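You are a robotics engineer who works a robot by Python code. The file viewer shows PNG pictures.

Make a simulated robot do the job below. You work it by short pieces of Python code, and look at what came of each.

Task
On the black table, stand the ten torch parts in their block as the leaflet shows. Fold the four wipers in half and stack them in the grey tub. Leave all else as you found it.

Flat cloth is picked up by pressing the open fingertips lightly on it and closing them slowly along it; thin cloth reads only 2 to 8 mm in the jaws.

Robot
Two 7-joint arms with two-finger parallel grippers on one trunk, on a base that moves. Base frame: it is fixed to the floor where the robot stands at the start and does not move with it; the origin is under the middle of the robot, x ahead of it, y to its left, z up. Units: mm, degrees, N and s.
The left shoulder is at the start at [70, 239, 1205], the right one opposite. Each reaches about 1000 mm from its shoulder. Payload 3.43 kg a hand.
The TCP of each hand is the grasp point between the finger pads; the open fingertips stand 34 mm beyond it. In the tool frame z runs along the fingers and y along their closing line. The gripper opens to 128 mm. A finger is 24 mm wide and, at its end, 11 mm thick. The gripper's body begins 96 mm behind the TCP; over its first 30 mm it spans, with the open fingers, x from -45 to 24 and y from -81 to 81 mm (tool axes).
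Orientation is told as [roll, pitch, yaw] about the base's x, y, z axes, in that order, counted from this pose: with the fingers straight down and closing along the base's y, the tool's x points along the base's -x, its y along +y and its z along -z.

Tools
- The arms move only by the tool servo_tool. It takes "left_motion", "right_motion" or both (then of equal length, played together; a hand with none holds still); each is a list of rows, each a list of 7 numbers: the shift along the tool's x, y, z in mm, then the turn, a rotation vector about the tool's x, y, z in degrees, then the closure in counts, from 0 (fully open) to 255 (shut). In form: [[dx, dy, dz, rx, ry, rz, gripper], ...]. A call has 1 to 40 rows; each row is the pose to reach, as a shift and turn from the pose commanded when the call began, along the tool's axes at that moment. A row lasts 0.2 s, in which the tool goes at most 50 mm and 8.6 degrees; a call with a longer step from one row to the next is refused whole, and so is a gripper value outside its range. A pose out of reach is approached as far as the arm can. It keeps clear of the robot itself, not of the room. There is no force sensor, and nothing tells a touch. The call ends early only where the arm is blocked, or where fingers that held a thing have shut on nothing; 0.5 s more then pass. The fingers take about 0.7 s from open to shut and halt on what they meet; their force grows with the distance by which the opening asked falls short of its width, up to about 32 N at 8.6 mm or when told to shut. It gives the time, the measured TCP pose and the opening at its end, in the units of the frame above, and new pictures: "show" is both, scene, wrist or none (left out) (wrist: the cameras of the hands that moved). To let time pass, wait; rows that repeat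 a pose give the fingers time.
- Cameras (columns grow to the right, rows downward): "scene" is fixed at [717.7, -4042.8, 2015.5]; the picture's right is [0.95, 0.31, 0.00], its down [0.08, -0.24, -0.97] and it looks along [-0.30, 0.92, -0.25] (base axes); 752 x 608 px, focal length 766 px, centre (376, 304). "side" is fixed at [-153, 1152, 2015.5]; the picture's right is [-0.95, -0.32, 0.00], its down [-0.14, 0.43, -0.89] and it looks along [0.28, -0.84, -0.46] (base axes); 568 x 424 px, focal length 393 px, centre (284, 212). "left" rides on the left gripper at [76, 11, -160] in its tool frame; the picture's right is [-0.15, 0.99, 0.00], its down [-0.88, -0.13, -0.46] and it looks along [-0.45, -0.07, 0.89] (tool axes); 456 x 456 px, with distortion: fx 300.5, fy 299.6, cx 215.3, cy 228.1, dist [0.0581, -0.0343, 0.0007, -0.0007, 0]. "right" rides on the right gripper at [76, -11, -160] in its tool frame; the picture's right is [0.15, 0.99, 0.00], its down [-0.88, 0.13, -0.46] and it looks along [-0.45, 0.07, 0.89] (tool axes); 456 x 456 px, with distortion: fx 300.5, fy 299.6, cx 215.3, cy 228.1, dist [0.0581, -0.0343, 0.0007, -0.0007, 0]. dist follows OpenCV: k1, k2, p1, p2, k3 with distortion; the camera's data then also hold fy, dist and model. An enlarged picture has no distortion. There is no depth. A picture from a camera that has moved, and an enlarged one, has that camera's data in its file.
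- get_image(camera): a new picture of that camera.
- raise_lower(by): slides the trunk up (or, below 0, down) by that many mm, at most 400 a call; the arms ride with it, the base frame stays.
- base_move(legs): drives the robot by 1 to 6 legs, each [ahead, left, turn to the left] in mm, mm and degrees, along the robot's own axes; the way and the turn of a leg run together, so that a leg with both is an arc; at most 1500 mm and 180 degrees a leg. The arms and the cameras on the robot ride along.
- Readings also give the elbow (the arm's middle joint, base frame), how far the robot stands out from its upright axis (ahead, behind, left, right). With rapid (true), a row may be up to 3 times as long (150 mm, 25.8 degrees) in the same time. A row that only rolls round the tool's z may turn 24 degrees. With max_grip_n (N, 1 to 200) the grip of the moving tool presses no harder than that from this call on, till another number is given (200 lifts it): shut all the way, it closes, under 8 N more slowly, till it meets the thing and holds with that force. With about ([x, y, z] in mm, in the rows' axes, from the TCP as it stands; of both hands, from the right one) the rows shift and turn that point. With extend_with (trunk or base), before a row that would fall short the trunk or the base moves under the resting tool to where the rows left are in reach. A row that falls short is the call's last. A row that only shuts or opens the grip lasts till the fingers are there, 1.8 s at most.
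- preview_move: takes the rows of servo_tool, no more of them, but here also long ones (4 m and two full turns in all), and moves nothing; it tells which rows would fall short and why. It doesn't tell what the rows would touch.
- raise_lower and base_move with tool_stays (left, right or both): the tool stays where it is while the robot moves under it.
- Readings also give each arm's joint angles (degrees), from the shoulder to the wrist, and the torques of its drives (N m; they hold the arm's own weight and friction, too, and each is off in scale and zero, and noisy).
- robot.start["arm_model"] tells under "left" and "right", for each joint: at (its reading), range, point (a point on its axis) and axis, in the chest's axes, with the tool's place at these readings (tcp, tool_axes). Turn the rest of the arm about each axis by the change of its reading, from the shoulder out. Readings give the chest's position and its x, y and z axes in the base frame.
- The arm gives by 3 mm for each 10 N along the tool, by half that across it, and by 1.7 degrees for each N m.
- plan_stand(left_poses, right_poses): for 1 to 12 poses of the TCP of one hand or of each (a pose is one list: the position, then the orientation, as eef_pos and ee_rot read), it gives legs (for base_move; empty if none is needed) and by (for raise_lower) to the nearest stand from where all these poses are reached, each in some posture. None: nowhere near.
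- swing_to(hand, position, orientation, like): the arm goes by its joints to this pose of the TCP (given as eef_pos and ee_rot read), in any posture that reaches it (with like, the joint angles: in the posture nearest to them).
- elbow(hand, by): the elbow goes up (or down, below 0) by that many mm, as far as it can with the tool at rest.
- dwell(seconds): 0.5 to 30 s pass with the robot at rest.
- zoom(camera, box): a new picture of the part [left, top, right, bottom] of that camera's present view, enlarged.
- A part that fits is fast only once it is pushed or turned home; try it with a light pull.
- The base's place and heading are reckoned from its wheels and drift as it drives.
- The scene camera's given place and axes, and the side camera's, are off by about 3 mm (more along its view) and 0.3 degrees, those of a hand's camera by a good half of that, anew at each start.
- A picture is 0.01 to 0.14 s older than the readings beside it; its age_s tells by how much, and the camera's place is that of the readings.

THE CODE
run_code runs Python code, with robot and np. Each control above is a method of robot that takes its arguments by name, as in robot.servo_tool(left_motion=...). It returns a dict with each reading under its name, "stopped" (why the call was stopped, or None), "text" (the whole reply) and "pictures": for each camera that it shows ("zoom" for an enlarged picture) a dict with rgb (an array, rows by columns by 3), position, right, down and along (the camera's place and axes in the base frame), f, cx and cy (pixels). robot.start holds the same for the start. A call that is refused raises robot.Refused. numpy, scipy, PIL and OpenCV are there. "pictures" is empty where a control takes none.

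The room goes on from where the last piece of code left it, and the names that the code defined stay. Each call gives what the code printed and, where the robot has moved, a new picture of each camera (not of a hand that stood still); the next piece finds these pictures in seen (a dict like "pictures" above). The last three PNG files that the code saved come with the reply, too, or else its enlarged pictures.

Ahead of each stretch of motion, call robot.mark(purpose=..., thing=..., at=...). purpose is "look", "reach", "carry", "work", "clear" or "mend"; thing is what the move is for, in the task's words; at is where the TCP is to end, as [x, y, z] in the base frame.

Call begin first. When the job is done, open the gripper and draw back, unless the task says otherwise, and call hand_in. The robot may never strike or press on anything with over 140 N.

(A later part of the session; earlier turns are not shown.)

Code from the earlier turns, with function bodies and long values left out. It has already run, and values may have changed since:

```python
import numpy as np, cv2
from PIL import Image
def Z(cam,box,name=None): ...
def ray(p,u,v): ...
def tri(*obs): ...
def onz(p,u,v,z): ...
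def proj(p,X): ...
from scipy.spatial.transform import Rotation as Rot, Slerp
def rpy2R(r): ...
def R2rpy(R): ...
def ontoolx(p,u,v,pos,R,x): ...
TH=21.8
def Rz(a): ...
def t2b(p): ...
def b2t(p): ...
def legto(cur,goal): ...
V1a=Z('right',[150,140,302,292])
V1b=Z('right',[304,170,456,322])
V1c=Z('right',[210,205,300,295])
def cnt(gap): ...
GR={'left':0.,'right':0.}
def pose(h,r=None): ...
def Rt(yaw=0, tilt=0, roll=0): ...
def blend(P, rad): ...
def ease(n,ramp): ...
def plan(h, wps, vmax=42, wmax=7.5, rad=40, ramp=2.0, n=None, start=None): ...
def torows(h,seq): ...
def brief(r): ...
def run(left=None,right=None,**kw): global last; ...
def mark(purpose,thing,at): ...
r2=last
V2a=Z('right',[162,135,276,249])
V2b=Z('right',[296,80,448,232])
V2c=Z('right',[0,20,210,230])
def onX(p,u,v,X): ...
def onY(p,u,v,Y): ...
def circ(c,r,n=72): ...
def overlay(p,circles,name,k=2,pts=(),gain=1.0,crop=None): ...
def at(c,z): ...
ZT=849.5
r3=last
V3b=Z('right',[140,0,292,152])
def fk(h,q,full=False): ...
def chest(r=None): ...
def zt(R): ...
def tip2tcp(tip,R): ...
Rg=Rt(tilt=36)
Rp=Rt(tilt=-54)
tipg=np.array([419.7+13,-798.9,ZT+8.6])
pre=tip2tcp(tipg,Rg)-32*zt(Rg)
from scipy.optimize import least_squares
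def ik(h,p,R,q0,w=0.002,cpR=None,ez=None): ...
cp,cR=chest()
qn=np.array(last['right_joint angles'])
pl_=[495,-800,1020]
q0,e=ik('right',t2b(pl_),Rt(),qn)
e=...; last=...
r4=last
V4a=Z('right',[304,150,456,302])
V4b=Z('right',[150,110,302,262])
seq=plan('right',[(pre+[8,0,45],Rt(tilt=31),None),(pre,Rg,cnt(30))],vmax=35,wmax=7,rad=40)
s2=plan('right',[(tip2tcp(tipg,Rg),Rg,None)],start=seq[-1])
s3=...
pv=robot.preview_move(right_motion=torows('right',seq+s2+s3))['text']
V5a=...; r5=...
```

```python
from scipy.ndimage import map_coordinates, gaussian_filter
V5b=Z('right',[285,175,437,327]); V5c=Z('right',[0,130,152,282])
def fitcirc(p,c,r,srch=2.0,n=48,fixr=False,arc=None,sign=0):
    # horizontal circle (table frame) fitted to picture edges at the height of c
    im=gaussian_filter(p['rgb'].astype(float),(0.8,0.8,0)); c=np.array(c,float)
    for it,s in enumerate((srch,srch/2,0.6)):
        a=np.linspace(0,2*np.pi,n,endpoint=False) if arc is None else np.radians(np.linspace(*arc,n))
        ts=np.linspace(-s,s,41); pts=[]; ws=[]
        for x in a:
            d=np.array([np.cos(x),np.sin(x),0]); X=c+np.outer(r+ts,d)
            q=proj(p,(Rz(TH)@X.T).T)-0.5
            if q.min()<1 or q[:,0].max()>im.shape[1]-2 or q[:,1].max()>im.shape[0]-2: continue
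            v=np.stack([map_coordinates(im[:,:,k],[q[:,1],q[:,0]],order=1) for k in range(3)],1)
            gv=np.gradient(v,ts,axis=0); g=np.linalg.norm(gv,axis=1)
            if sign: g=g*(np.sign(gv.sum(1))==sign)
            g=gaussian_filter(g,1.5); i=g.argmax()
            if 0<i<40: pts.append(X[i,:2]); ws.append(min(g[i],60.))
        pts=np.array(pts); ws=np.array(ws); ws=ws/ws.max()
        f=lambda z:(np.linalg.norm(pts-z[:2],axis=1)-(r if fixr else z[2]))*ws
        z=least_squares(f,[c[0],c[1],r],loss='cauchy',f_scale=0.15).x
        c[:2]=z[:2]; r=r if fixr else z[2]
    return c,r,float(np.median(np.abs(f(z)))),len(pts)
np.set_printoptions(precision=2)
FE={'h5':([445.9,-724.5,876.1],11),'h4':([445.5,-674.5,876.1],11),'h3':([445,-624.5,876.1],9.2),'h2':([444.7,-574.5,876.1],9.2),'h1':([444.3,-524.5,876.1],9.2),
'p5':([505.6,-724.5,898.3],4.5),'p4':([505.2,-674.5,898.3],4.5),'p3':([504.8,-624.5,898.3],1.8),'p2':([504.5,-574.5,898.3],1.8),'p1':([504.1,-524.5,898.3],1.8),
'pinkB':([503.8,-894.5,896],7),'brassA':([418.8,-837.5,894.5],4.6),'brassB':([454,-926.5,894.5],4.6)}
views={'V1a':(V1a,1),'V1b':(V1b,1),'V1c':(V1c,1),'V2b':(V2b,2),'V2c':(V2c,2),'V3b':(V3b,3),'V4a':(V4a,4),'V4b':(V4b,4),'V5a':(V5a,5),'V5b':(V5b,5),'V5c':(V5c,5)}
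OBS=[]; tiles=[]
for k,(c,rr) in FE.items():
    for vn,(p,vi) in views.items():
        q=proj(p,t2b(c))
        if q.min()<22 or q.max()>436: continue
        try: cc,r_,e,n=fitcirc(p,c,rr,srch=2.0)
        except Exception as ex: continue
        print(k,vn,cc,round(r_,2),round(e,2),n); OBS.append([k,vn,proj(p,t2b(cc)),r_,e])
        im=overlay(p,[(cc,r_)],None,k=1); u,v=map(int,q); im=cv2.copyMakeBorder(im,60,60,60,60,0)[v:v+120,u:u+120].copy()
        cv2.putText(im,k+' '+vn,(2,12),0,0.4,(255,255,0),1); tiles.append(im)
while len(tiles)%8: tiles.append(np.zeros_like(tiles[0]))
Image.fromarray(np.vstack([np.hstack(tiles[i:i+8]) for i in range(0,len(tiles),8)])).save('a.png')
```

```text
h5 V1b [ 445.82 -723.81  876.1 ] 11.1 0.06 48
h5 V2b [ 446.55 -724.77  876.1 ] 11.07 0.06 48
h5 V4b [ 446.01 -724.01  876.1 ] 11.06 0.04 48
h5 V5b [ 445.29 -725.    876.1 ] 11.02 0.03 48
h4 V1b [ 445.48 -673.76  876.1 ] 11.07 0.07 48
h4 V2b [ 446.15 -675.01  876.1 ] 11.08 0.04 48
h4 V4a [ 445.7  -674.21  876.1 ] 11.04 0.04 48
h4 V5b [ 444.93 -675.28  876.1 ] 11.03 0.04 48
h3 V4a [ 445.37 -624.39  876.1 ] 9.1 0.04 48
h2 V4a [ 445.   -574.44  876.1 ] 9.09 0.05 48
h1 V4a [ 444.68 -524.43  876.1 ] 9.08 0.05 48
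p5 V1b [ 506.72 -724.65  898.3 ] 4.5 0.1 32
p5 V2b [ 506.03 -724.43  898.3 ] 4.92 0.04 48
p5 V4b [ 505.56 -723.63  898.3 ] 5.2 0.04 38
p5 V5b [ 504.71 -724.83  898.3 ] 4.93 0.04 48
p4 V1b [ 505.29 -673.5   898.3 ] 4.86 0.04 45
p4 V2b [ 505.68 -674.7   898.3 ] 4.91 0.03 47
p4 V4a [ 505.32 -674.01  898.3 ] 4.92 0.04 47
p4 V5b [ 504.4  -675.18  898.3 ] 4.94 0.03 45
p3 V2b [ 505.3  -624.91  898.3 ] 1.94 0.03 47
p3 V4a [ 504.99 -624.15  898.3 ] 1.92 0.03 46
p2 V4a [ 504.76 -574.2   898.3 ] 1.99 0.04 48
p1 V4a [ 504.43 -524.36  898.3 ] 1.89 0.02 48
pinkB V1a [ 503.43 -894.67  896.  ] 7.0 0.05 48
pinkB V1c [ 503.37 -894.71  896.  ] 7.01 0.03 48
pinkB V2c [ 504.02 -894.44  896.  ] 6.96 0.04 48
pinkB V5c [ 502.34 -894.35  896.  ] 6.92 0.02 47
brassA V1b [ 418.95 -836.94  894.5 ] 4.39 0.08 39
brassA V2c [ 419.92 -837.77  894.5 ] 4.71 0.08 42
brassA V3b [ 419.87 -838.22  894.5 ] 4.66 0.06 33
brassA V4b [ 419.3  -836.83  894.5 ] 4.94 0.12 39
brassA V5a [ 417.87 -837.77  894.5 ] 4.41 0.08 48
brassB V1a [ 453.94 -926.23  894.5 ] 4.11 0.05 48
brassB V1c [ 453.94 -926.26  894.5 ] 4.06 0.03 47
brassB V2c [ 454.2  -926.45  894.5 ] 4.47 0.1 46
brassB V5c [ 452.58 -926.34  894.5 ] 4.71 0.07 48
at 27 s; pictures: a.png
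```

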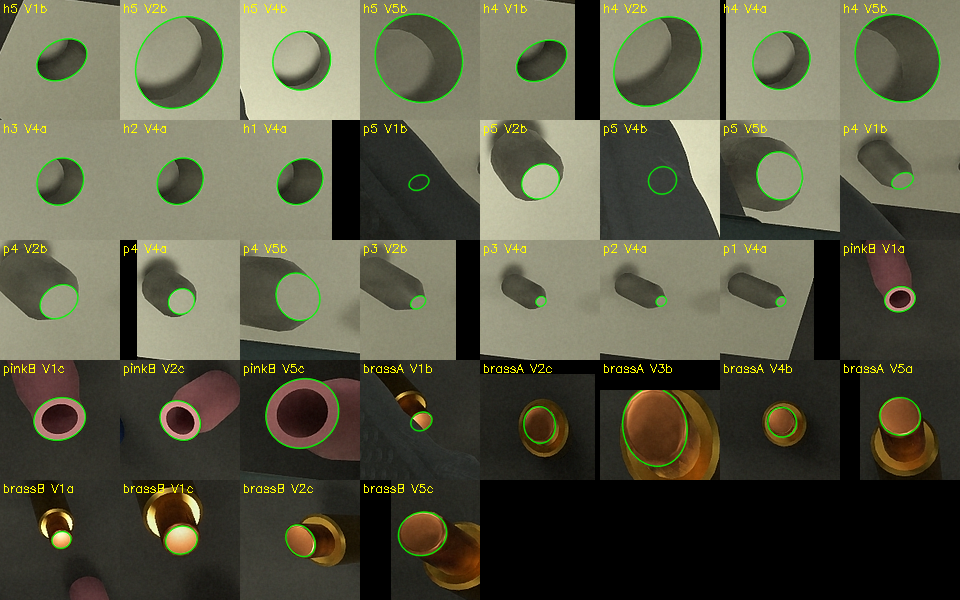

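```python
RS={2:r2,3:r3,4:r4,5:r5}
def camR(p): return np.array([p['right'],p['down'],p['along']]).T
def adj(p,dc,dv=np.zeros(6)):
    Rc=camR(p); q=dict(p)
    Rn=Rc@Rot.from_rotvec(dc[3:]+dv[3:],degrees=True).as_matrix()
    q['position']=np.array(p['position'])+Rc@(dc[:3]+dv[:3]); q['right'],q['down'],q['along']=Rn.T
    return q
good=[o for o in OBS if not (o[0]=='p5' and o[1] in('V1b','V4b')) and not o[0].startswith('brass')]
names=sorted({o[0] for o in good}); vids=[1,2,4,5]
def res(z):
    dc=z[:6]; dv={v:z[6+6*i:12+6*i] for i,v in enumerate(vids)}; X=dict(zip(names,z[6+6*len(vids):].reshape(-1,3)))
    e=[dc[:3]/1.5,dc[3:]/0.15]
    for v in vids: e+= [dv[v][:3]/0.4,dv[v][3:]/0.06]
    for k,vn,uv,_,_ in good:
        p,vi=views[vn]; e.append((proj(adj(p,dc,dv[vi]),t2b(X[k]))-uv)/0.4)
    e.append([(X[k][2]-X['h4'][2])/0.1 for k in names if k[0]=='h']); e.append([(X[k][2]-X['p4'][2])/0.1 for k in names if k[0]=='p' and k[1]!='i'])
    # finger corners: left/right symmetric about the tool's y=0
    p,R=pose('right',r2); a=ontoolx(adj(V2a,dc),94,177,p,R,12); b=ontoolx(adj(V2a,dc),348,214,p,R,12)
    e.append([(a[1]+b[1])/2/0.3,((a[2]+b[2])/2-33.7)/1.2])
    return np.concatenate(e)
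z0=np.r_[np.zeros(6+6*len(vids)),np.array([FE[k][0] for k in names]).ravel()]
s=least_squares(res,z0); DC=s.x[:6]; cov=np.linalg.inv(s.jac.T@s.jac)
print(DC,np.sqrt(np.diag(cov))[:6],s.cost); print(s.x[6:30].reshape(-1,6))
BX=dict(zip(names,s.x[30:].reshape(-1,3)))
for k in names: print(k,BX[k])
print('in tool',pose('right',r2)[1].T@camR(V2a)@DC[:3])
for p,uvs in ((V3b,[(266,101),(361,119),(235,367),(301,379)]),(V5a,[(168,163),(235,174),(150,340),(204,348)])):
    cs=[b2t(onz(adj(p,DC),*uv,ZT+9)) for uv in uvs]; print((cs[0]+cs[1])/2,(cs[2]+cs[3])/2)
```

```text
[ 0.22  0.32 -2.08  0.09 -0.16 -0.01] [0.43 0.52 0.9  0.12 0.09 0.11] 3.0464097320781414
[[-0.03 -0.02  0.14  0.   -0.02  0.  ]
 [ 0.07 -0.2  -0.13  0.02  0.    0.02]
 [-0.08 -0.09 -0.04  0.01 -0.01 -0.01]
 [ 0.06  0.27 -0.13 -0.02  0.   -0.01]]
h1 [ 444.09 -524.7   876.3 ]
h2 [ 444.41 -574.74  876.3 ]
h3 [ 444.77 -624.77  876.3 ]
h4 [ 445.09 -674.73  876.3 ]
h5 [ 445.43 -724.73  876.3 ]
p1 [ 504.05 -524.5   898.42]
p2 [ 504.4  -574.38  898.42]
p3 [ 504.67 -624.4   898.42]
p4 [ 505.03 -674.38  898.42]
p5 [ 505.37 -724.37  898.41]
pinkB [ 503.15 -895.65  896.25]
in tool [ 0.69  0.12 -2.  ]
[ 418.64 -798.92  858.5 ] [ 465.85 -799.51  858.5 ]
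[ 417.22 -798.77  858.5 ] [ 464.95 -799.38  858.5 ]
at 27 s; pictures: none, as the robot has not moved
```

```python
ZT=850.2; ZB=876.3
def H(box): return adj(Z('right',box),DC)
tipg=np.array([430.8,-799.0,ZT+8.6]); g=tip2tcp(tipg,Rg)
mark('mend','fallen pink torch cup',g)
seq=plan('right',[(g,Rg,None)],vmax=14,ramp=1.5)
r=run(right=seq,show='none')
seq=[(seq[-1][0],seq[-1][1],255)]
r=run(right=seq,max_grip_n=7)
r6=r; V6a=H([150,110,302,262]); A6=Z('scene',[595,335,655,385])
```

```text
t=28.6 stopped=None
 left T[ 654.99 -271.56 1013.7 ] rpy[  0.1  -0.2 -21.4] gap 128.2 q[ 88.  41. -80.  86.  88. -99.  23.]
 right T[ 451.26 -799.24  886.3 ] rpy[ 0.2 36.1  0.2] gap 29.9 q[  80.   42.  -94.   98.  111. -100.   57.]
right joints allow a turn about the tool's z of: [120.0, -230.0]
t=29.7 stopped=None
 left T[ 654.99 -271.56 1013.7 ] rpy[  0.1  -0.2 -21.4] gap 128.2 q[ 88.  41. -80.  86.  88. -99.  23.]
 right T[ 450.35 -798.55  886.5 ] rpy[-0.4 35.8 -0.2] gap 17.3 q[  80.   42.  -94.   98.  111. -100.   57.]
right joints allow a turn about the tool's z of: [120.0, -230.0]
at 30 s; pictures: scene, right, side, 050_zoom.png, 051_zoom.png
```

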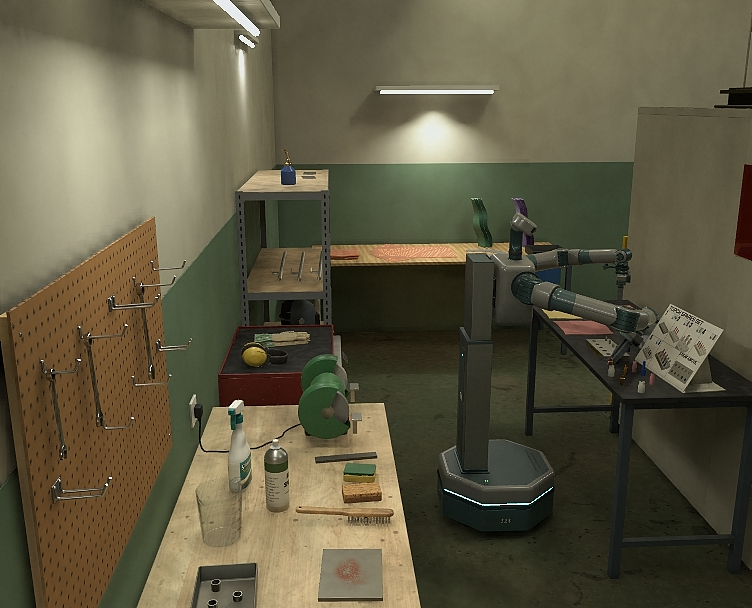

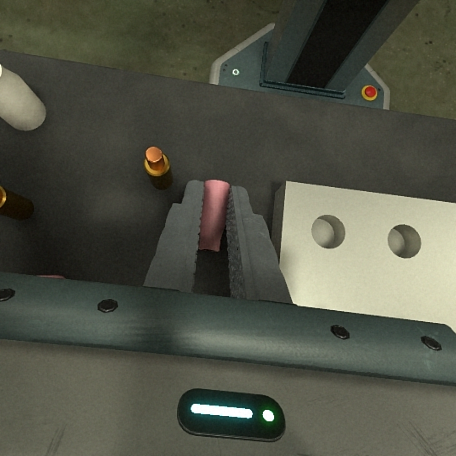

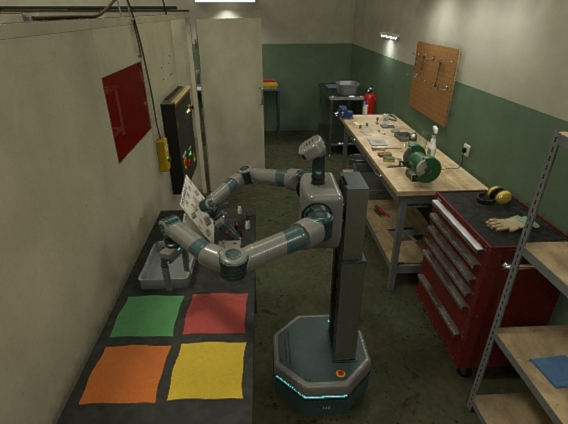

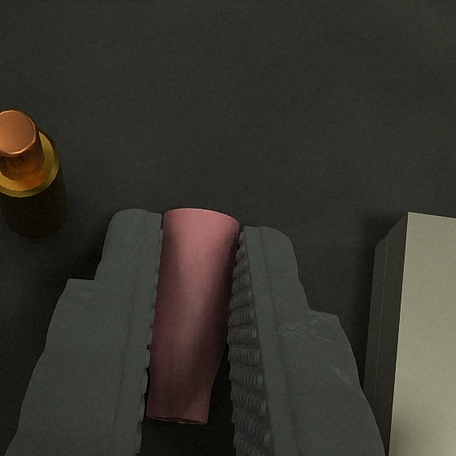

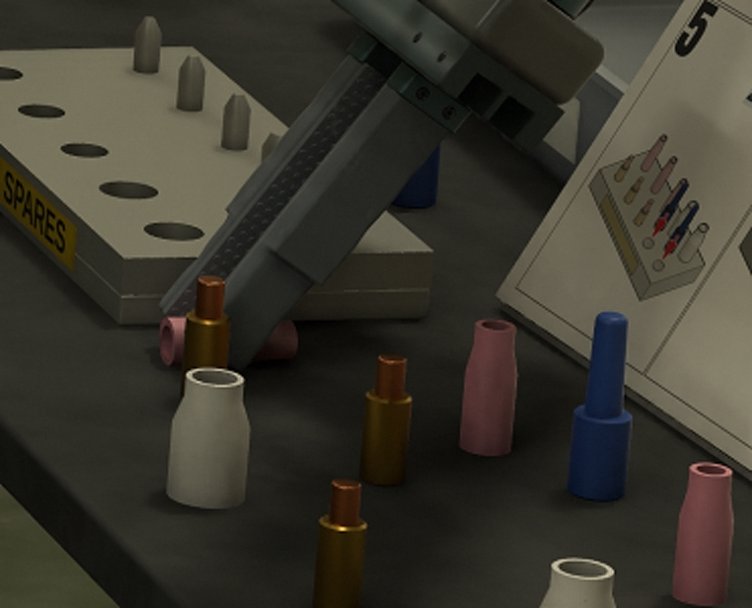

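```python
CMD={}
def pose_m(h,r=None):
    r=r or last
    return np.array(r[h+'_eef_pos'],float), rpy2R(r[h+'_ee_rot'])
def pose(h,r=None):
    if r is None and h in CMD: return CMD[h]
    return pose_m(h,r)
def upd(h,p,R,gain=0.35):
    pm,Rm=pose_m(h); d=Rot.from_matrix(Rm@R.T).as_rotvec()
    if np.linalg.norm(pm-p)>12 or np.degrees(np.linalg.norm(d))>4: gain=1
    CMD[h]=(p+gain*(pm-p),Rot.from_rotvec(gain*d).as_matrix()@R)
def run(left=None,right=None,gain=0.35,**kw):
    global last
    a={}
    if left: a['left_motion']=torows('left',left)
    if right: a['right_motion']=torows('right',right)
    r=robot.servo_tool(**a,**kw); last=r
    for h,s in (('left',left),('right',right)):
        if s:
            GR[h]=round(s[-1][2]); upd(h,s[-1][0],s[-1][1],gain if not r['stopped'] else 1)
    brief(r,[h for h,s in (('left',left),('right',right)) if s])
    extra=[l for l in r['text'].split('\n') if not any(l.startswith(k) for k in ('time','left_','right_','trunk','robot x','stands','chest','right joints','left joints'))]
    if extra: print('\n'.join(extra))
    return r
def brief(r,hs=('left','right')):
    s='t=%.1f stopped=%s'%(r['time'],r['stopped'])
    for h in hs:
        p,R=pose_m(h,r); s+='\n %s T%s rpy%s gap %.1f q%s'%(h,b2t(p),R2rpy(Rz(TH).T@R),r[h+'_finger_gap'],np.array(r[h+'_joint angles']).round())
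    print(s)
def hold(h,g=None,n=1):
    p,R=pose(h); return [(p,R,GR[h] if g is None else g)]*n
upd('right',t2b(g),Rg,0.6)
print('base rim top',b2t(onz(V6a,203,209,ZT+17.8)),'neck',b2t(onz(V6a,177,419,ZT+15.8)))
p,R=pose('right')
cb_t=R.T@(t2b([417.7,b2t(p+34*R[:,2])[1],ZT+9])-p); cb_t[1]=0; print('cup base in tool',cb_t)
def tcp_for(basepos,R,off): return np.array(basepos,float)-b2t(R@off)
hov=tcp_for([504.05,-524.5,907],Rp,cb_t)
seq=plan('right',[(g+[8,0,75],Rt(tilt=24),None),(tip2tcp([480,-660,965],Rt(tilt=-20)),Rt(tilt=-20),None),(hov+[0,0,38],Rp,None),(hov,Rp,None)],rad=[0,50,80,25,0],vmax=38,wmax=7.5)
pv=robot.preview_move(right_motion=torows('right',seq))['text']; print(len(seq),pv,hov)
for p_,R_,_ in seq: print(b2t(p_+R_@cb_t),b2t(p_+R_@np.array([76,-11,-160])))
```

```text
base rim top [ 418.68 -799.22  868.  ] neck [ 465.8  -799.07  866.  ]
cup base in tool [10.64  0.   41.29]
15 every row is in reach [ 476.9  -524.5   939.88]
[ 420.37 -798.87  872.17] [ 477.4  -809.29 1076.01]
[ 427.16 -795.73  903.31] [ 464.22 -806.48 1111.69]
[ 434.24 -779.46  925.26] [ 447.98 -790.46 1136.46]
[ 440.4  -765.73  931.01] [ 426.86 -776.73 1142.22]
[ 446.96 -745.08  935.42] [ 406.37 -756.08 1143.14]
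[ 453.8  -721.74  939.65] [ 386.83 -732.74 1140.42]
[ 460.8  -698.47  943.37] [ 368.56 -709.47 1133.86]
[ 467.84 -675.31  946.25] [ 351.87 -686.31 1123.29]
[ 475.   -649.83  948.38] [ 337.22 -660.83 1109.03]
[ 482.31 -620.14  949.1 ] [ 325.01 -631.14 1090.69]
[ 489.37 -590.62  947.92] [ 315.17 -601.62 1068.1 ]
[ 496.14 -561.17  946.24] [ 307.92 -572.17 1043.02]
[ 502.15 -537.91  944.31] [ 303.05 -548.91 1016.07]
[ 504.05 -524.52  921.33] [ 302.78 -535.52  986.77]
[ 504.05 -524.5   907.  ] [ 302.78 -535.5   972.44]
at 30 s; pictures: scene, side
```

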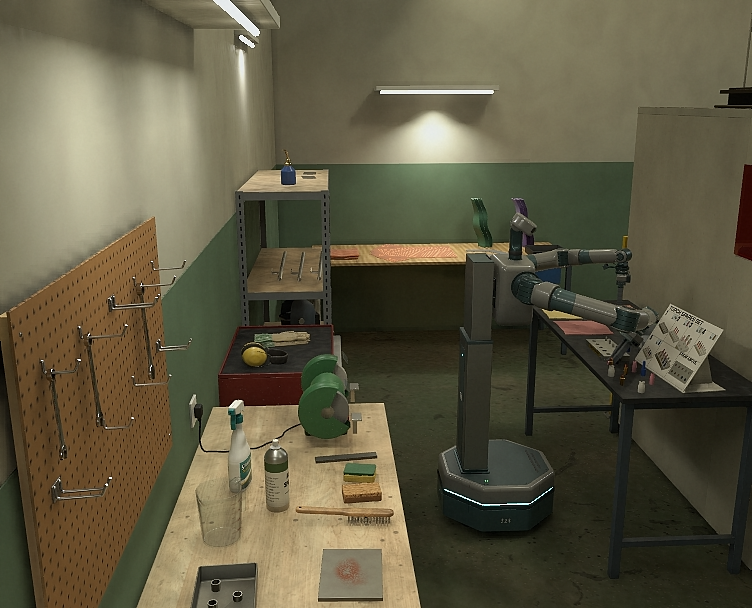

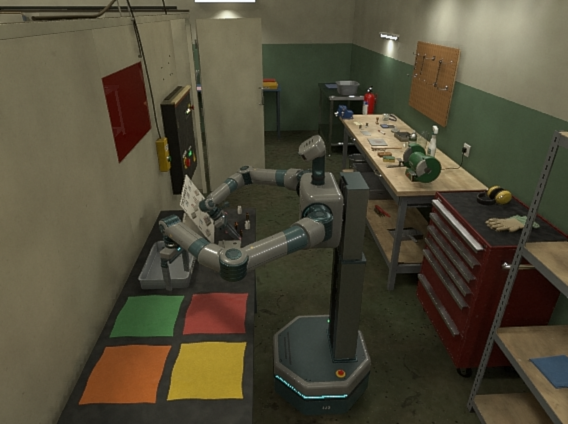

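```python
mark('carry','pink torch cup 1',hov)
r=run(right=seq); r7=r
V7a=H([160,120,274,234]); A7=Z('scene',[590,318,630,352])
```

```text
t=33.3 stopped=None
 right T[ 477.03 -523.7   939.5 ] rpy[  0.  -54.3  -0.3] gap 17.3 q[  95.   -0. -118.  132.   37. -106.  137.]
at 33 s; pictures: scene, right, side, 056_zoom.png, 057_zoom.png
```

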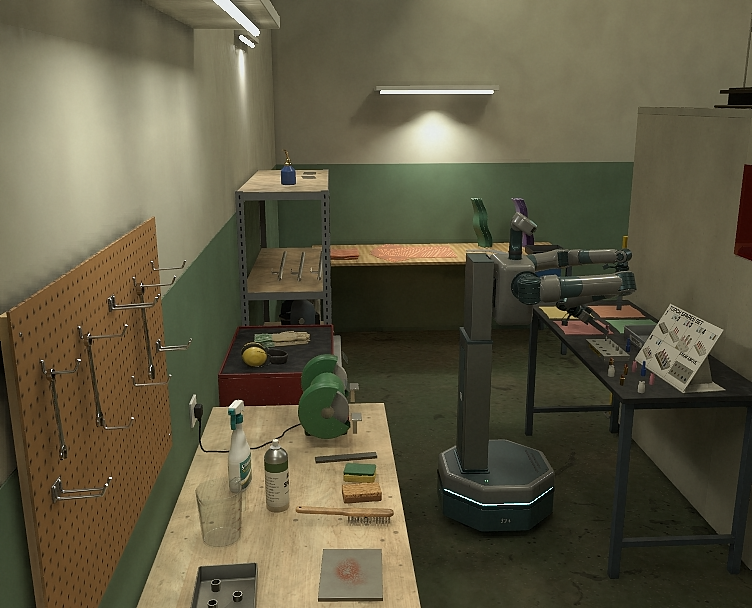

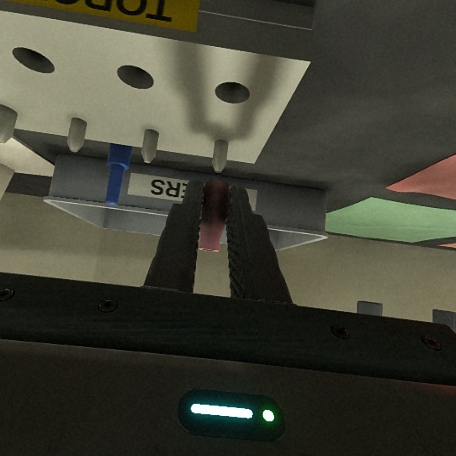

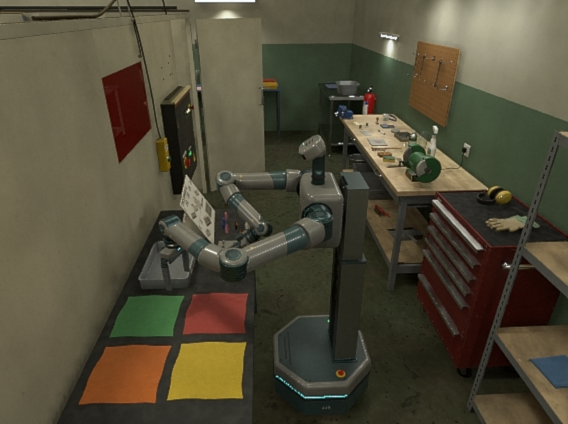

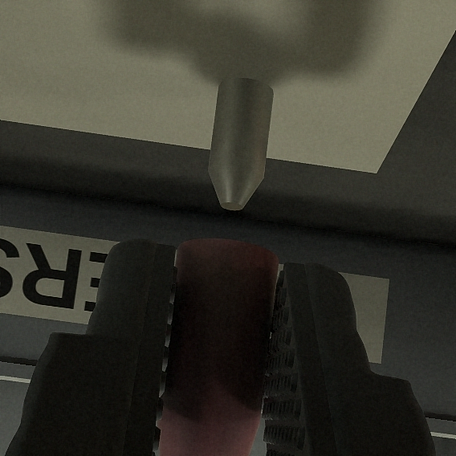

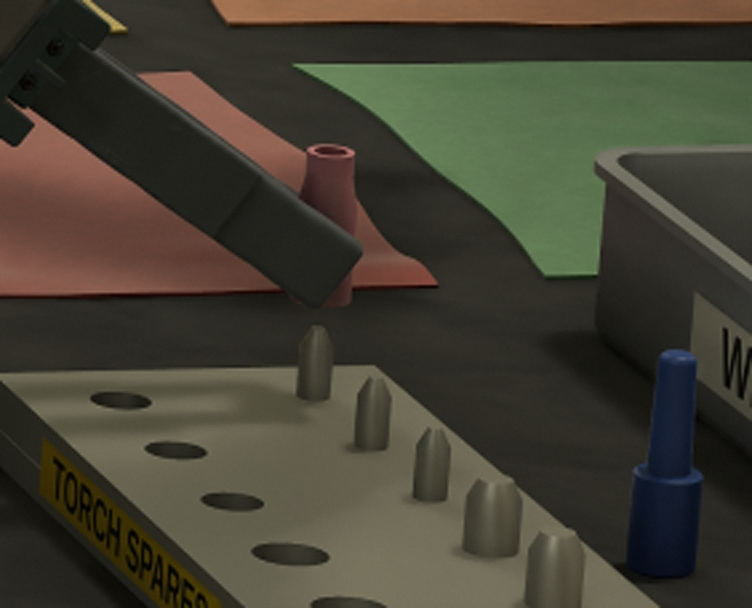

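```python
a=onY(A7,317,327,-517); b=onY(A7,331,151,-517); c=onY(A7,352,298,-517); print(a,b,b-a,c-a)
print(onX(V7a,232,205,504.05),onX(V7a,228,250,504.05))
p,R=pose('right'); p=b2t(p)
dst=p+[-1.9,0,-31.2]
mark('carry','pink torch cup 1',dst)
seq=plan('right',[(p+[-1.9,0,-7],None,None),(dst,None,None)],vmax=9,rad=4,ramp=1.5)
r=run(right=seq)
V8a=H([160,120,274,234]); A8=Z('scene',[590,318,630,352])
```

```text
[ 517.65 -517.    912.75] [ 517.64 -517.    968.77] [-0.01  0.   56.02] [10.21  0.    9.06]
[ 504.05 -524.18  898.93] [ 504.05 -523.91  907.19]
t=34.9 stopped=None
 right T[ 475.84 -523.98  908.5 ] rpy[  0.1 -54.4  -0.3] gap 17.3 q[  92.   -1. -122.  130.   33. -106.  139.]
at 35 s; pictures: scene, right, side, 060_zoom.png, 061_zoom.png
```

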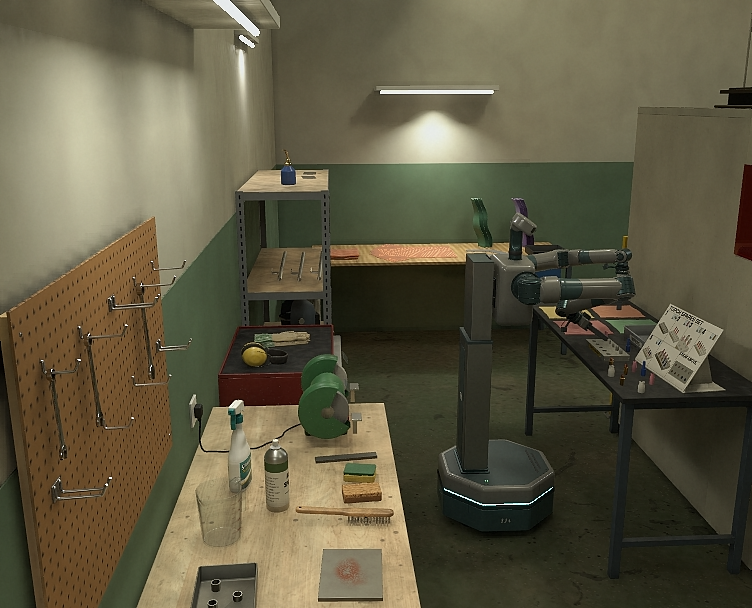

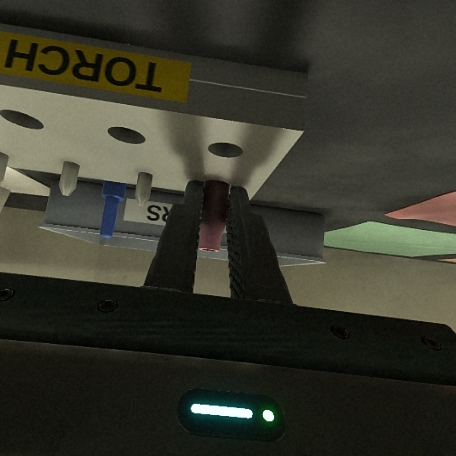

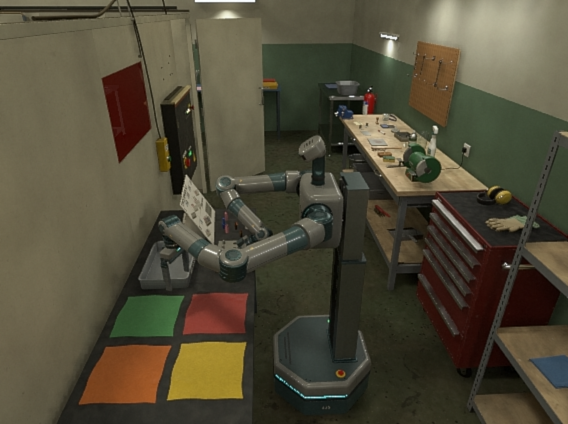

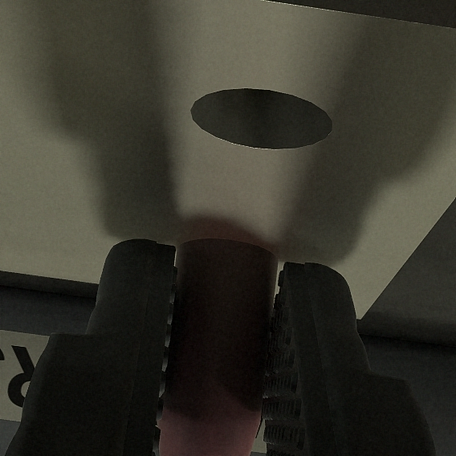

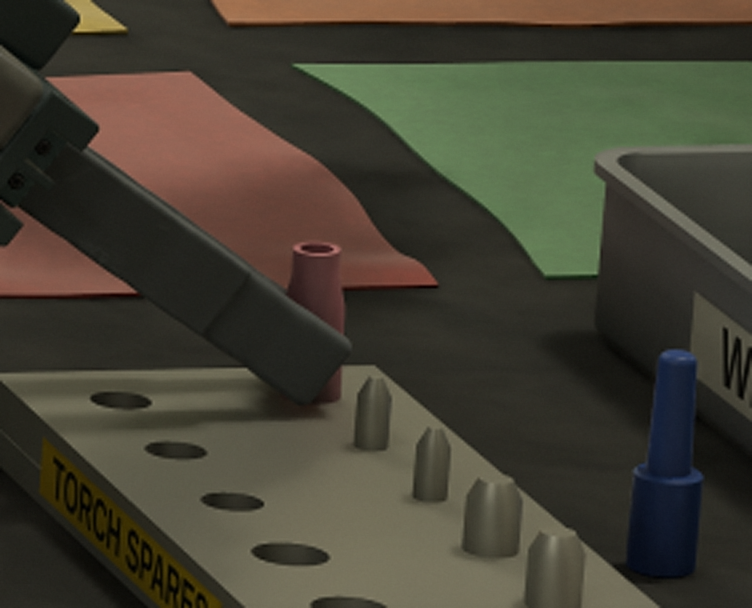

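```python
p,R=pose('right'); p=b2t(p)
mark('clear','pink torch cup 1',p-45*zt(R))
r=run(right=hold('right',cnt(33)),show='none',gain=0.15)
hv=np.array([503.2,-895.6,962])
mark('reach','pink torch cup 2',hv)
seq=plan('right',[(p-40*zt(R)+[0,0,25],Rt(tilt=-50),None),([470,-700,1005],Rt(tilt=-15),None),(hv+[0,0,25],Rt(),None),(hv,Rt(),cnt(34))],rad=[0,30,90,20,0],vmax=44)
pv=robot.preview_move(right_motion=torows('right',seq))['text']; print(len(seq),pv)
for p_,R_,_ in seq: print(b2t(p_+34*R_[:,2]))
if 'every row' in pv:
    r=run(right=seq); V9=H([162,125,276,239]); A9=Z('scene',[585,325,655,385])
```

```text
t=35.6 stopped=None
 right T[ 475.21 -523.95  908.1 ] rpy[  0.  -54.3  -0.2] gap 33.1 q[  92.   -1. -122.  130.   33. -106.  139.]
13 every row is in reach
[ 493.68 -524.15  901.19]
[ 474.19 -531.57  931.32]
[ 471.19 -554.88  940.83]
[ 473.47 -590.32  947.81]
[ 475.45 -625.79  955.06]
[ 477.36 -661.87  960.74]
[ 479.32 -698.75  964.19]
[ 483.87 -739.33  965.69]
[ 488.83 -780.08  963.97]
[ 493.89 -820.69  960.06]
[ 498.94 -861.3   956.19]
[ 502.88 -893.74  943.59]
[ 503.2 -895.6  928. ]
t=39.2 stopped=None
 right T[ 503.29 -896.41  961.9 ] rpy[0.  0.2 0.2] gap 33.1 q[ 105.   59. -111.  116.   94.  -80.   55.]
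at 39 s; pictures: scene, right, side, 066_zoom.png, 067_zoom.png
```

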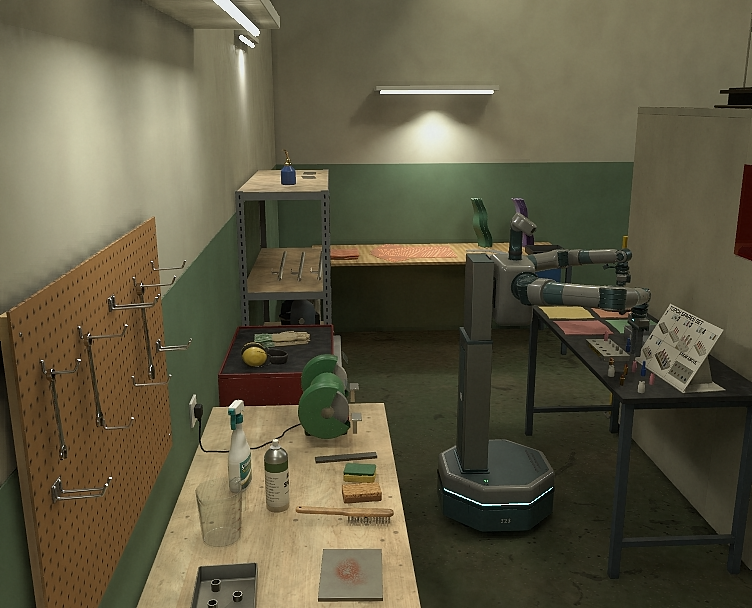

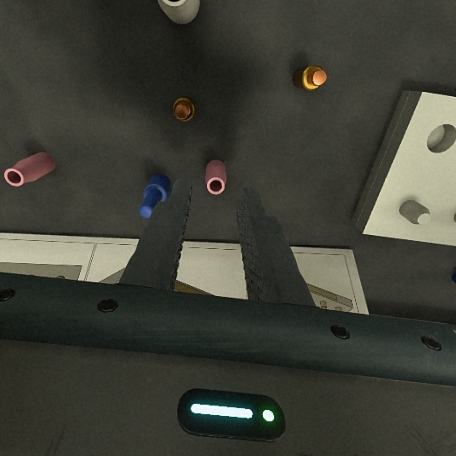

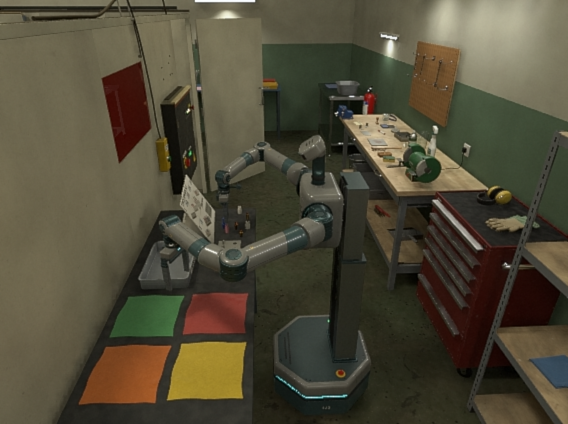

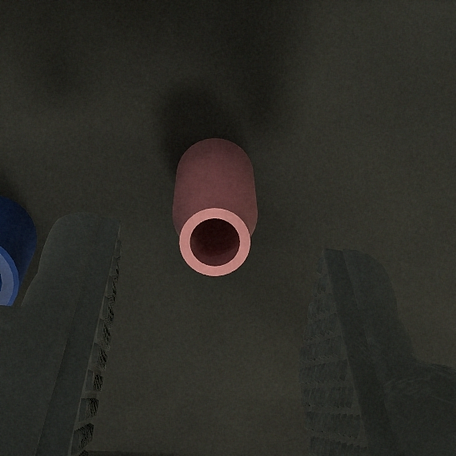

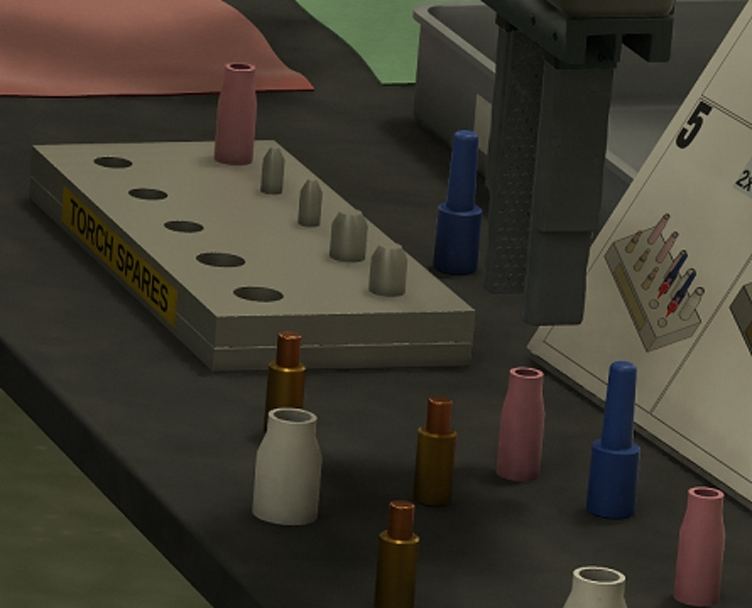

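```python
def tocmd(X,h='right'):
    pm,Rm=pose_m(h); pc,Rc=pose(h)
    return b2t(pc+Rc@Rm.T@(t2b(X)-pm))
def loc(img,c,r,**k):
    cc,rr,e,n=fitcirc(img,c,r,**k); X=tocmd(cc); print('fit',cc,round(rr,2),round(e,2),n,'->',X); return X
def pick(X,tipz,thing,f=7):
    g=np.array([X[0],X[1],tipz+34]); mark('reach',thing,g)
    p=b2t(pose('right')[0])
    seq=plan('right',[(at(g,p[2]-18),Rt(),None),(g,Rt(),None)],vmax=24,rad=12,ramp=1.5)
    run(right=seq,show='none',gain=0.2)
    return run(right=hold('right',255),max_grip_n=f,gain=0.2)
X=loc(V9,[503.2,-895.6,897],7)
r=pick(X,ZT+12,'pink torch cup 2')
V10=H([162,145,276,259]); A10=Z('scene',[615,345,650,385])
```

```text
fit [ 503.02 -895.77  897.  ] 6.99 0.03 48 -> [ 503.11 -895.24  897.06]
t=40.6 stopped=None
 right T[ 503.05 -895.13  896.4 ] rpy[0.  0.2 0.2] gap 33.1 q[  99.   58. -114.  115.   88.  -74.   56.]
t=41.9 stopped=None
 right T[ 502.77 -895.02  896.4 ] rpy[0.1 0.  0.2] gap 17.6 q[  99.   58. -114.  115.   88.  -74.   56.]
at 42 s; pictures: scene, right, side, 071_zoom.png, 072_zoom.png
```

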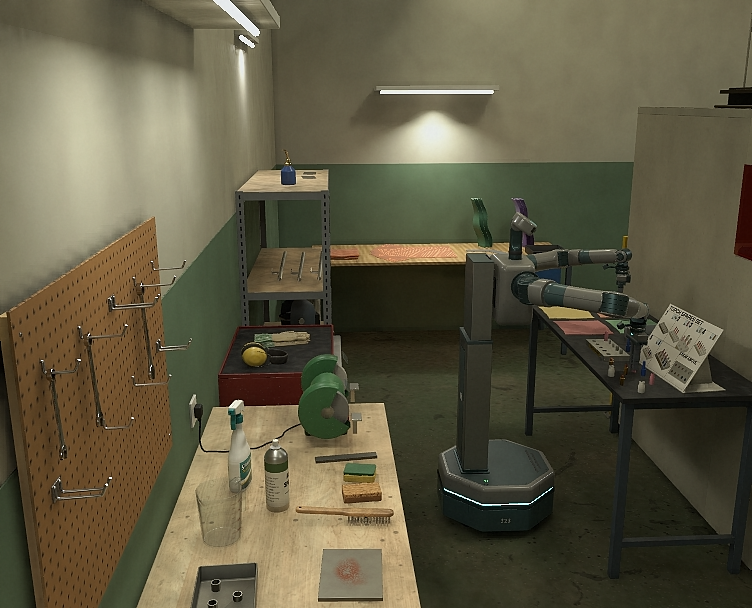

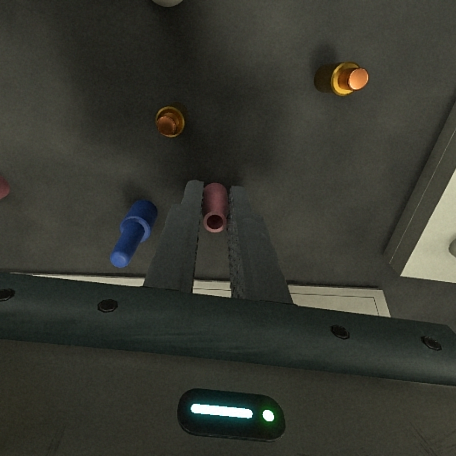

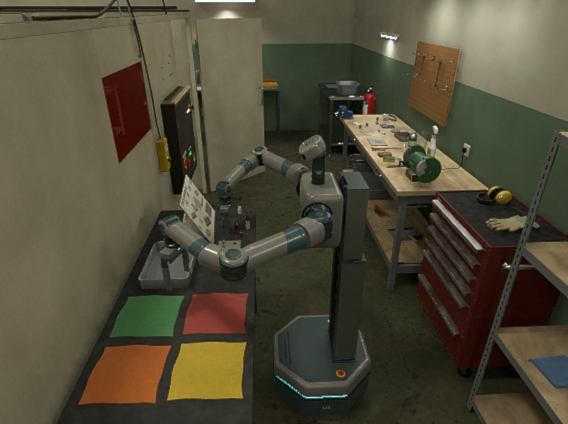

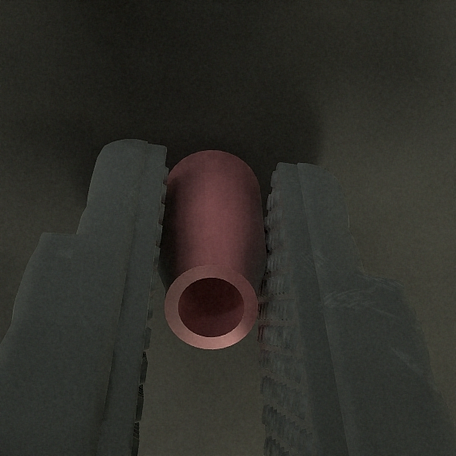

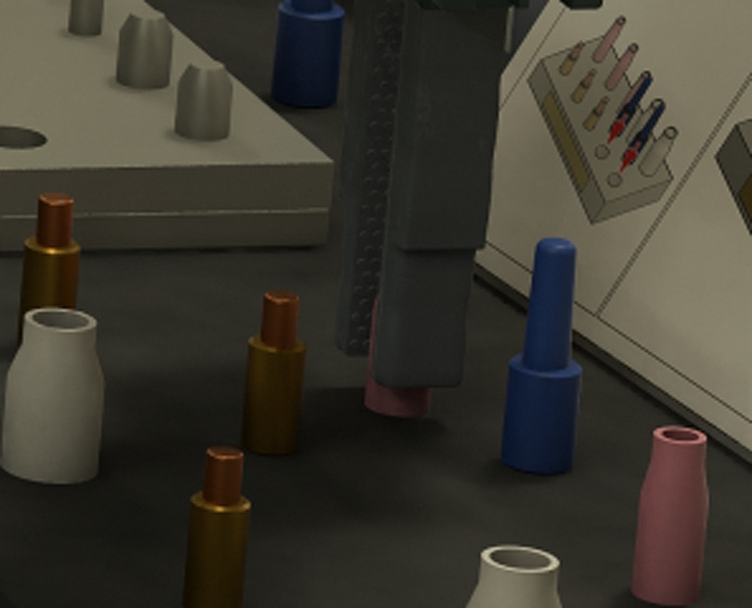

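```python
def inhand(img,z,r,zbase,**k):
    pm,Rm=pose_m('right'); c=b2t(pm+Rm@np.array([0,0,pm[2]-z]))
    cc,rr,e,n=fitcirc(img,at(c,z),r,**k); o=Rm.T@(t2b(cc)-pm); o[2]=pose('right')[0][2]-zbase
    print('in hand',o,round(rr,2),round(e,2),n); return o
def carry(off,target,zb,thing,zc=945):
    p=b2t(pose('right')[0]); hov=tcp_for(at(target,zb),Rt(),off); zt_=zc+off[2]
    mark('carry',thing,hov)
    seq=plan('right',[(at(p,zt_),Rt(),None),(at(hov,max(zt_-5,hov[2]+22)),Rt(),None),(hov,Rt(),None)],rad=[0,45,35,0],vmax=42)
    pv=robot.preview_move(right_motion=torows('right',seq))['text']
    if 'every row' not in pv: print(pv); return None
    return run(right=seq)
off=inhand(V10,897,7,ZT)
r=carry(off,BX['p2'],908.5,'pink torch cup 2')
V11=H([140,50,330,240]); A11=Z('scene',[590,318,630,352])
h=loc(V11,BX['h2'],9.1); pp=loc(V11,BX['p3'],1.9) if proj(V11,t2b(BX['p3'])).min()>10 else None
pc,Rc=pose('right'); print('cup',b2t(pc+Rc@off),'peg',h+BX['p2']-BX['h2'])
```

```text
in hand [-0.11  0.02 46.07] 6.97 0.02 46
t=45.6 stopped=None
 right T[ 505.5  -574.51  954.5 ] rpy[ 0.1 -0.1  0.2] gap 17.6 q[ 101.   18. -106.  108.   96.  -75.   87.]
fit [ 444.31 -575.23  876.3 ] 8.38 0.06 44 -> [ 443.44 -575.1   876.42]
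fit [ 505.24 -624.17  898.42] 1.99 0.03 47 -> [ 504.29 -624.16  898.52]
cup [ 504.85 -574.39  908.47] peg [ 503.44 -574.74  898.53]
at 46 s; pictures: scene, right, side, 076_zoom.png, 077_zoom.png
```

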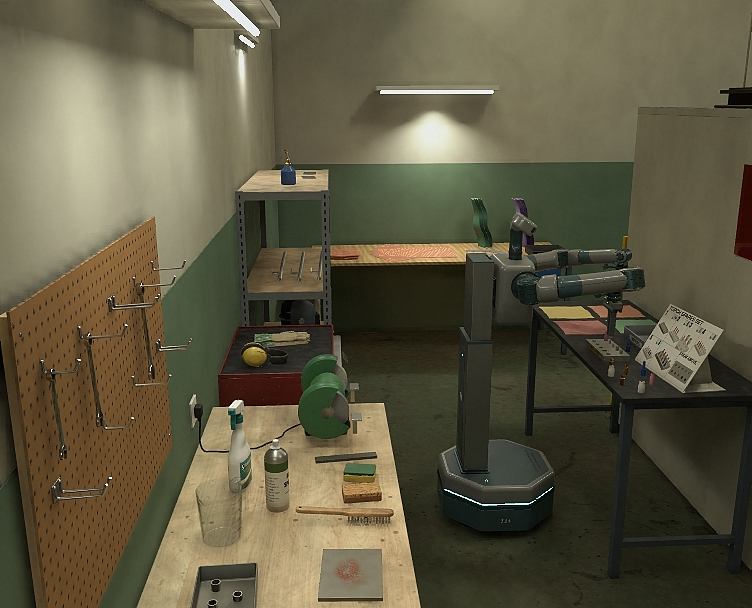

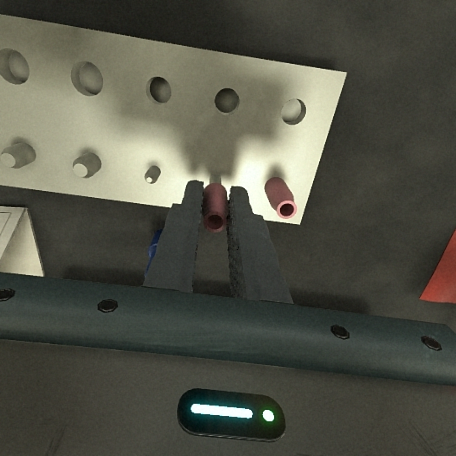

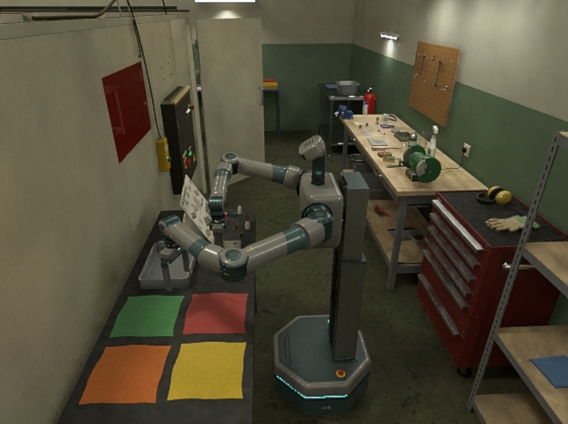

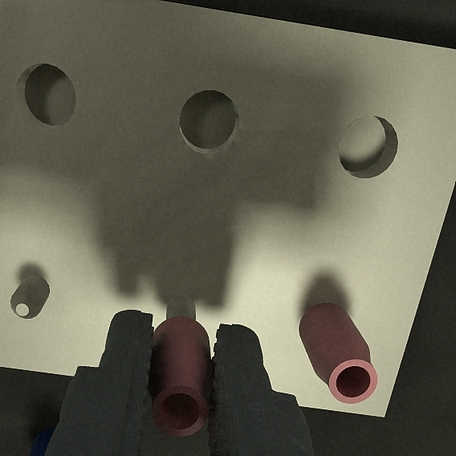

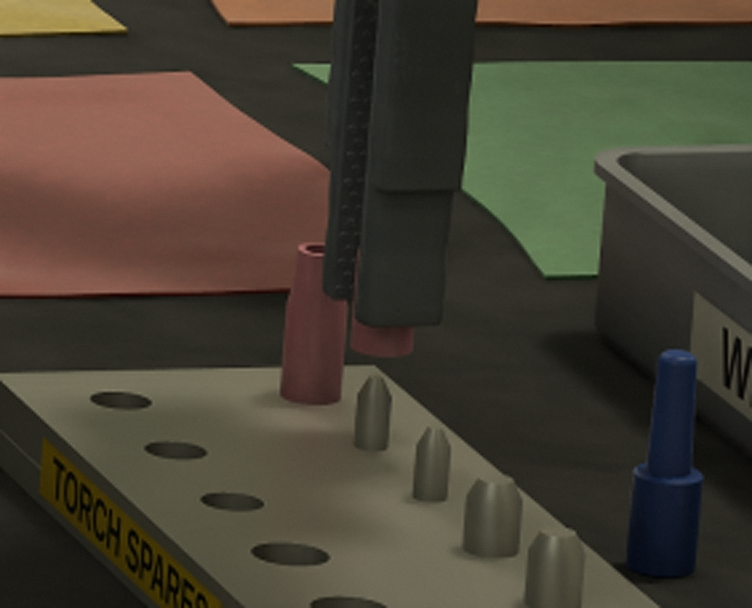

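```python
def insert(dxy,off,zb,thing,v=11):
    pc,Rc=pose('right'); p=b2t(pc); cur=b2t(pc+Rc@off)
    dst=p+[dxy[0],dxy[1],zb-cur[2]]; mark('carry',thing,dst)
    seq=plan('right',[(at(dst,p[2]-5),Rt(),None),(dst,Rt(),None)],vmax=v,rad=3,ramp=1.5)
    return run(right=seq,gain=0.2)
def release_go(gap,nxt,gapn,thing,nthing,zc=985,zh=962,R=None):
    R=Rt() if R is None else R
    p=b2t(pose('right')[0]); mark('clear',thing,at(p,zc))
    run(right=hold('right',cnt(gap)),show='none',gain=0.1)
    hv=at(nxt,zh); mark('reach',nthing,hv)
    seq=plan('right',[(at(p,zc+10),Rt(),None),(at(hv,max(zc,zh+20)),R,cnt(gapn)),(hv,R,None)],rad=[0,30,40,0],vmax=44)
    pv=robot.preview_move(right_motion=torows('right',seq))['text']
    if 'every row' not in pv: print(pv); return None
    return run(right=seq)
r=insert([-1.2,0],off,ZB+0.2,'pink torch cup 2')
V12=H([140,50,330,240]); A12=Z('scene',[590,318,630,352])
print(inhand(V12,ZB+47,7,ZB))
```

```text
t=46.8 stopped=None
 right T[ 503.77 -574.79  923.3 ] rpy[ 0.   0.  -0.3] gap 17.6 q[  99.   18. -108.  108.   93.  -73.   89.]
in hand [-0.26  0.05 46.42] 6.99 0.05 44
[-0.26  0.05 46.42]
at 47 s; pictures: scene, right, side, 080_zoom.png, 081_zoom.png
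```

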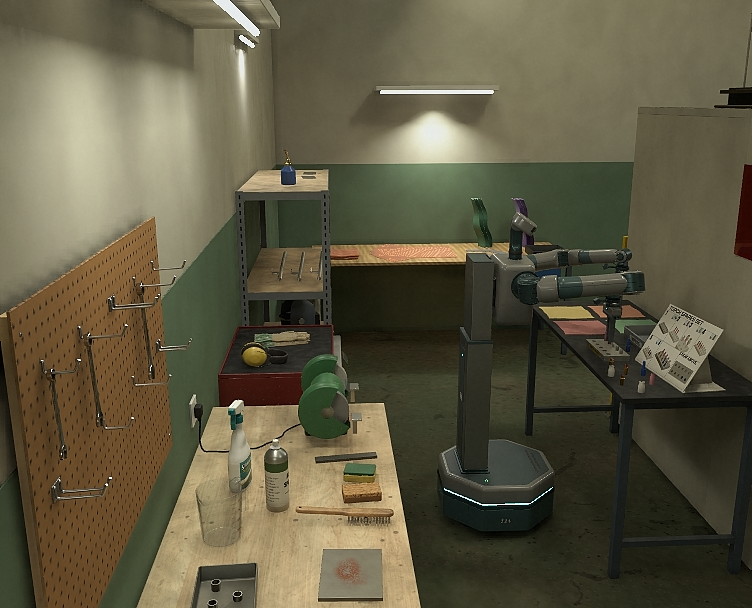

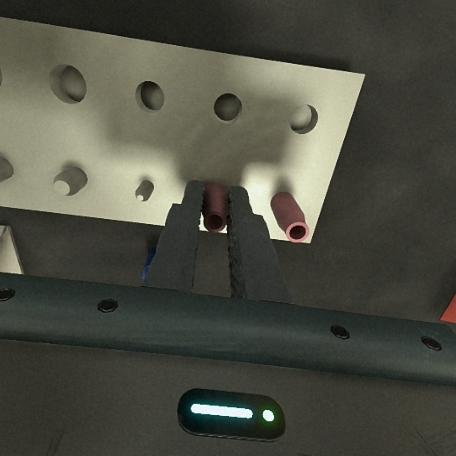

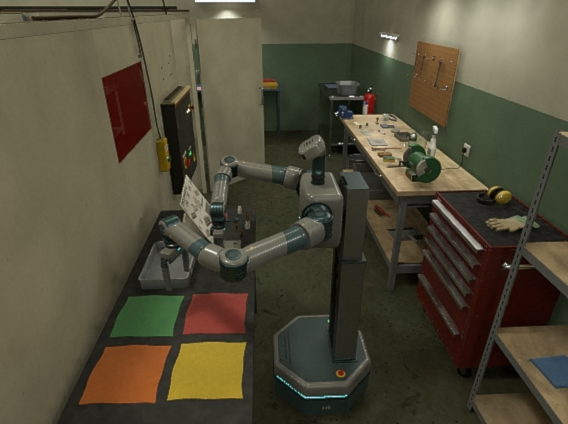

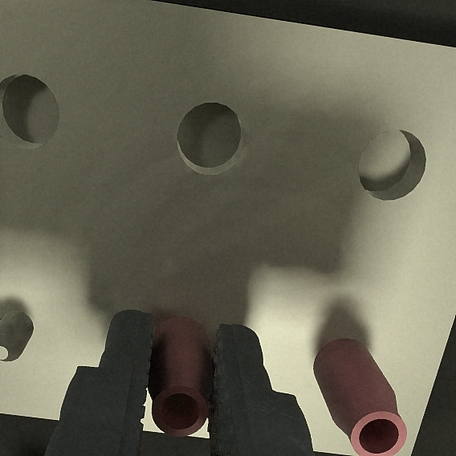

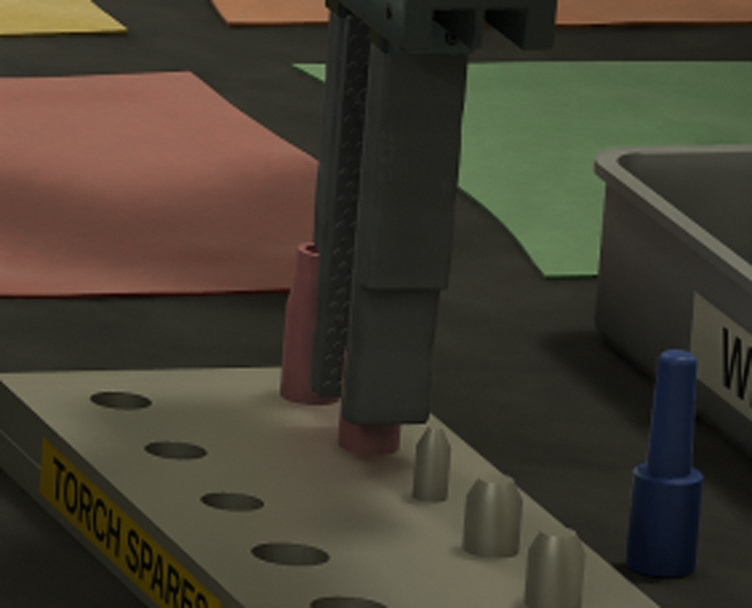

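```python
r=release_go(30,[518.8,-1048.3],34,'pink torch cup 2','pink torch cup 3')
print(b2t(r['right_elbow']))
V13=H([162,125,276,239]); X=loc(V13,[518.8,-1048.3,897],7,srch=2.2)
```

```text
t=47.3 stopped=None
 right T[ 503.82 -574.92  922.1 ] rpy[ 0.   0.1 -0.3] gap 30.6 q[  99.   18. -108.  108.   93.  -73.   89.]
t=51.4 stopped=None
 right T[  518.32 -1048.14   962.3 ] rpy[-0.1  0.1 -0.2] gap 33.5 q[ 107.   70. -113.  102.   94.  -83.   31.]
[  209.49 -1188.82  1242.  ]
fit [  519.7  -1048.89   897.  ] 5.95 0.14 34 -> [  520.09 -1048.91   896.81]
at 51 s; pictures: scene, right, side, 086_zoom.png
```

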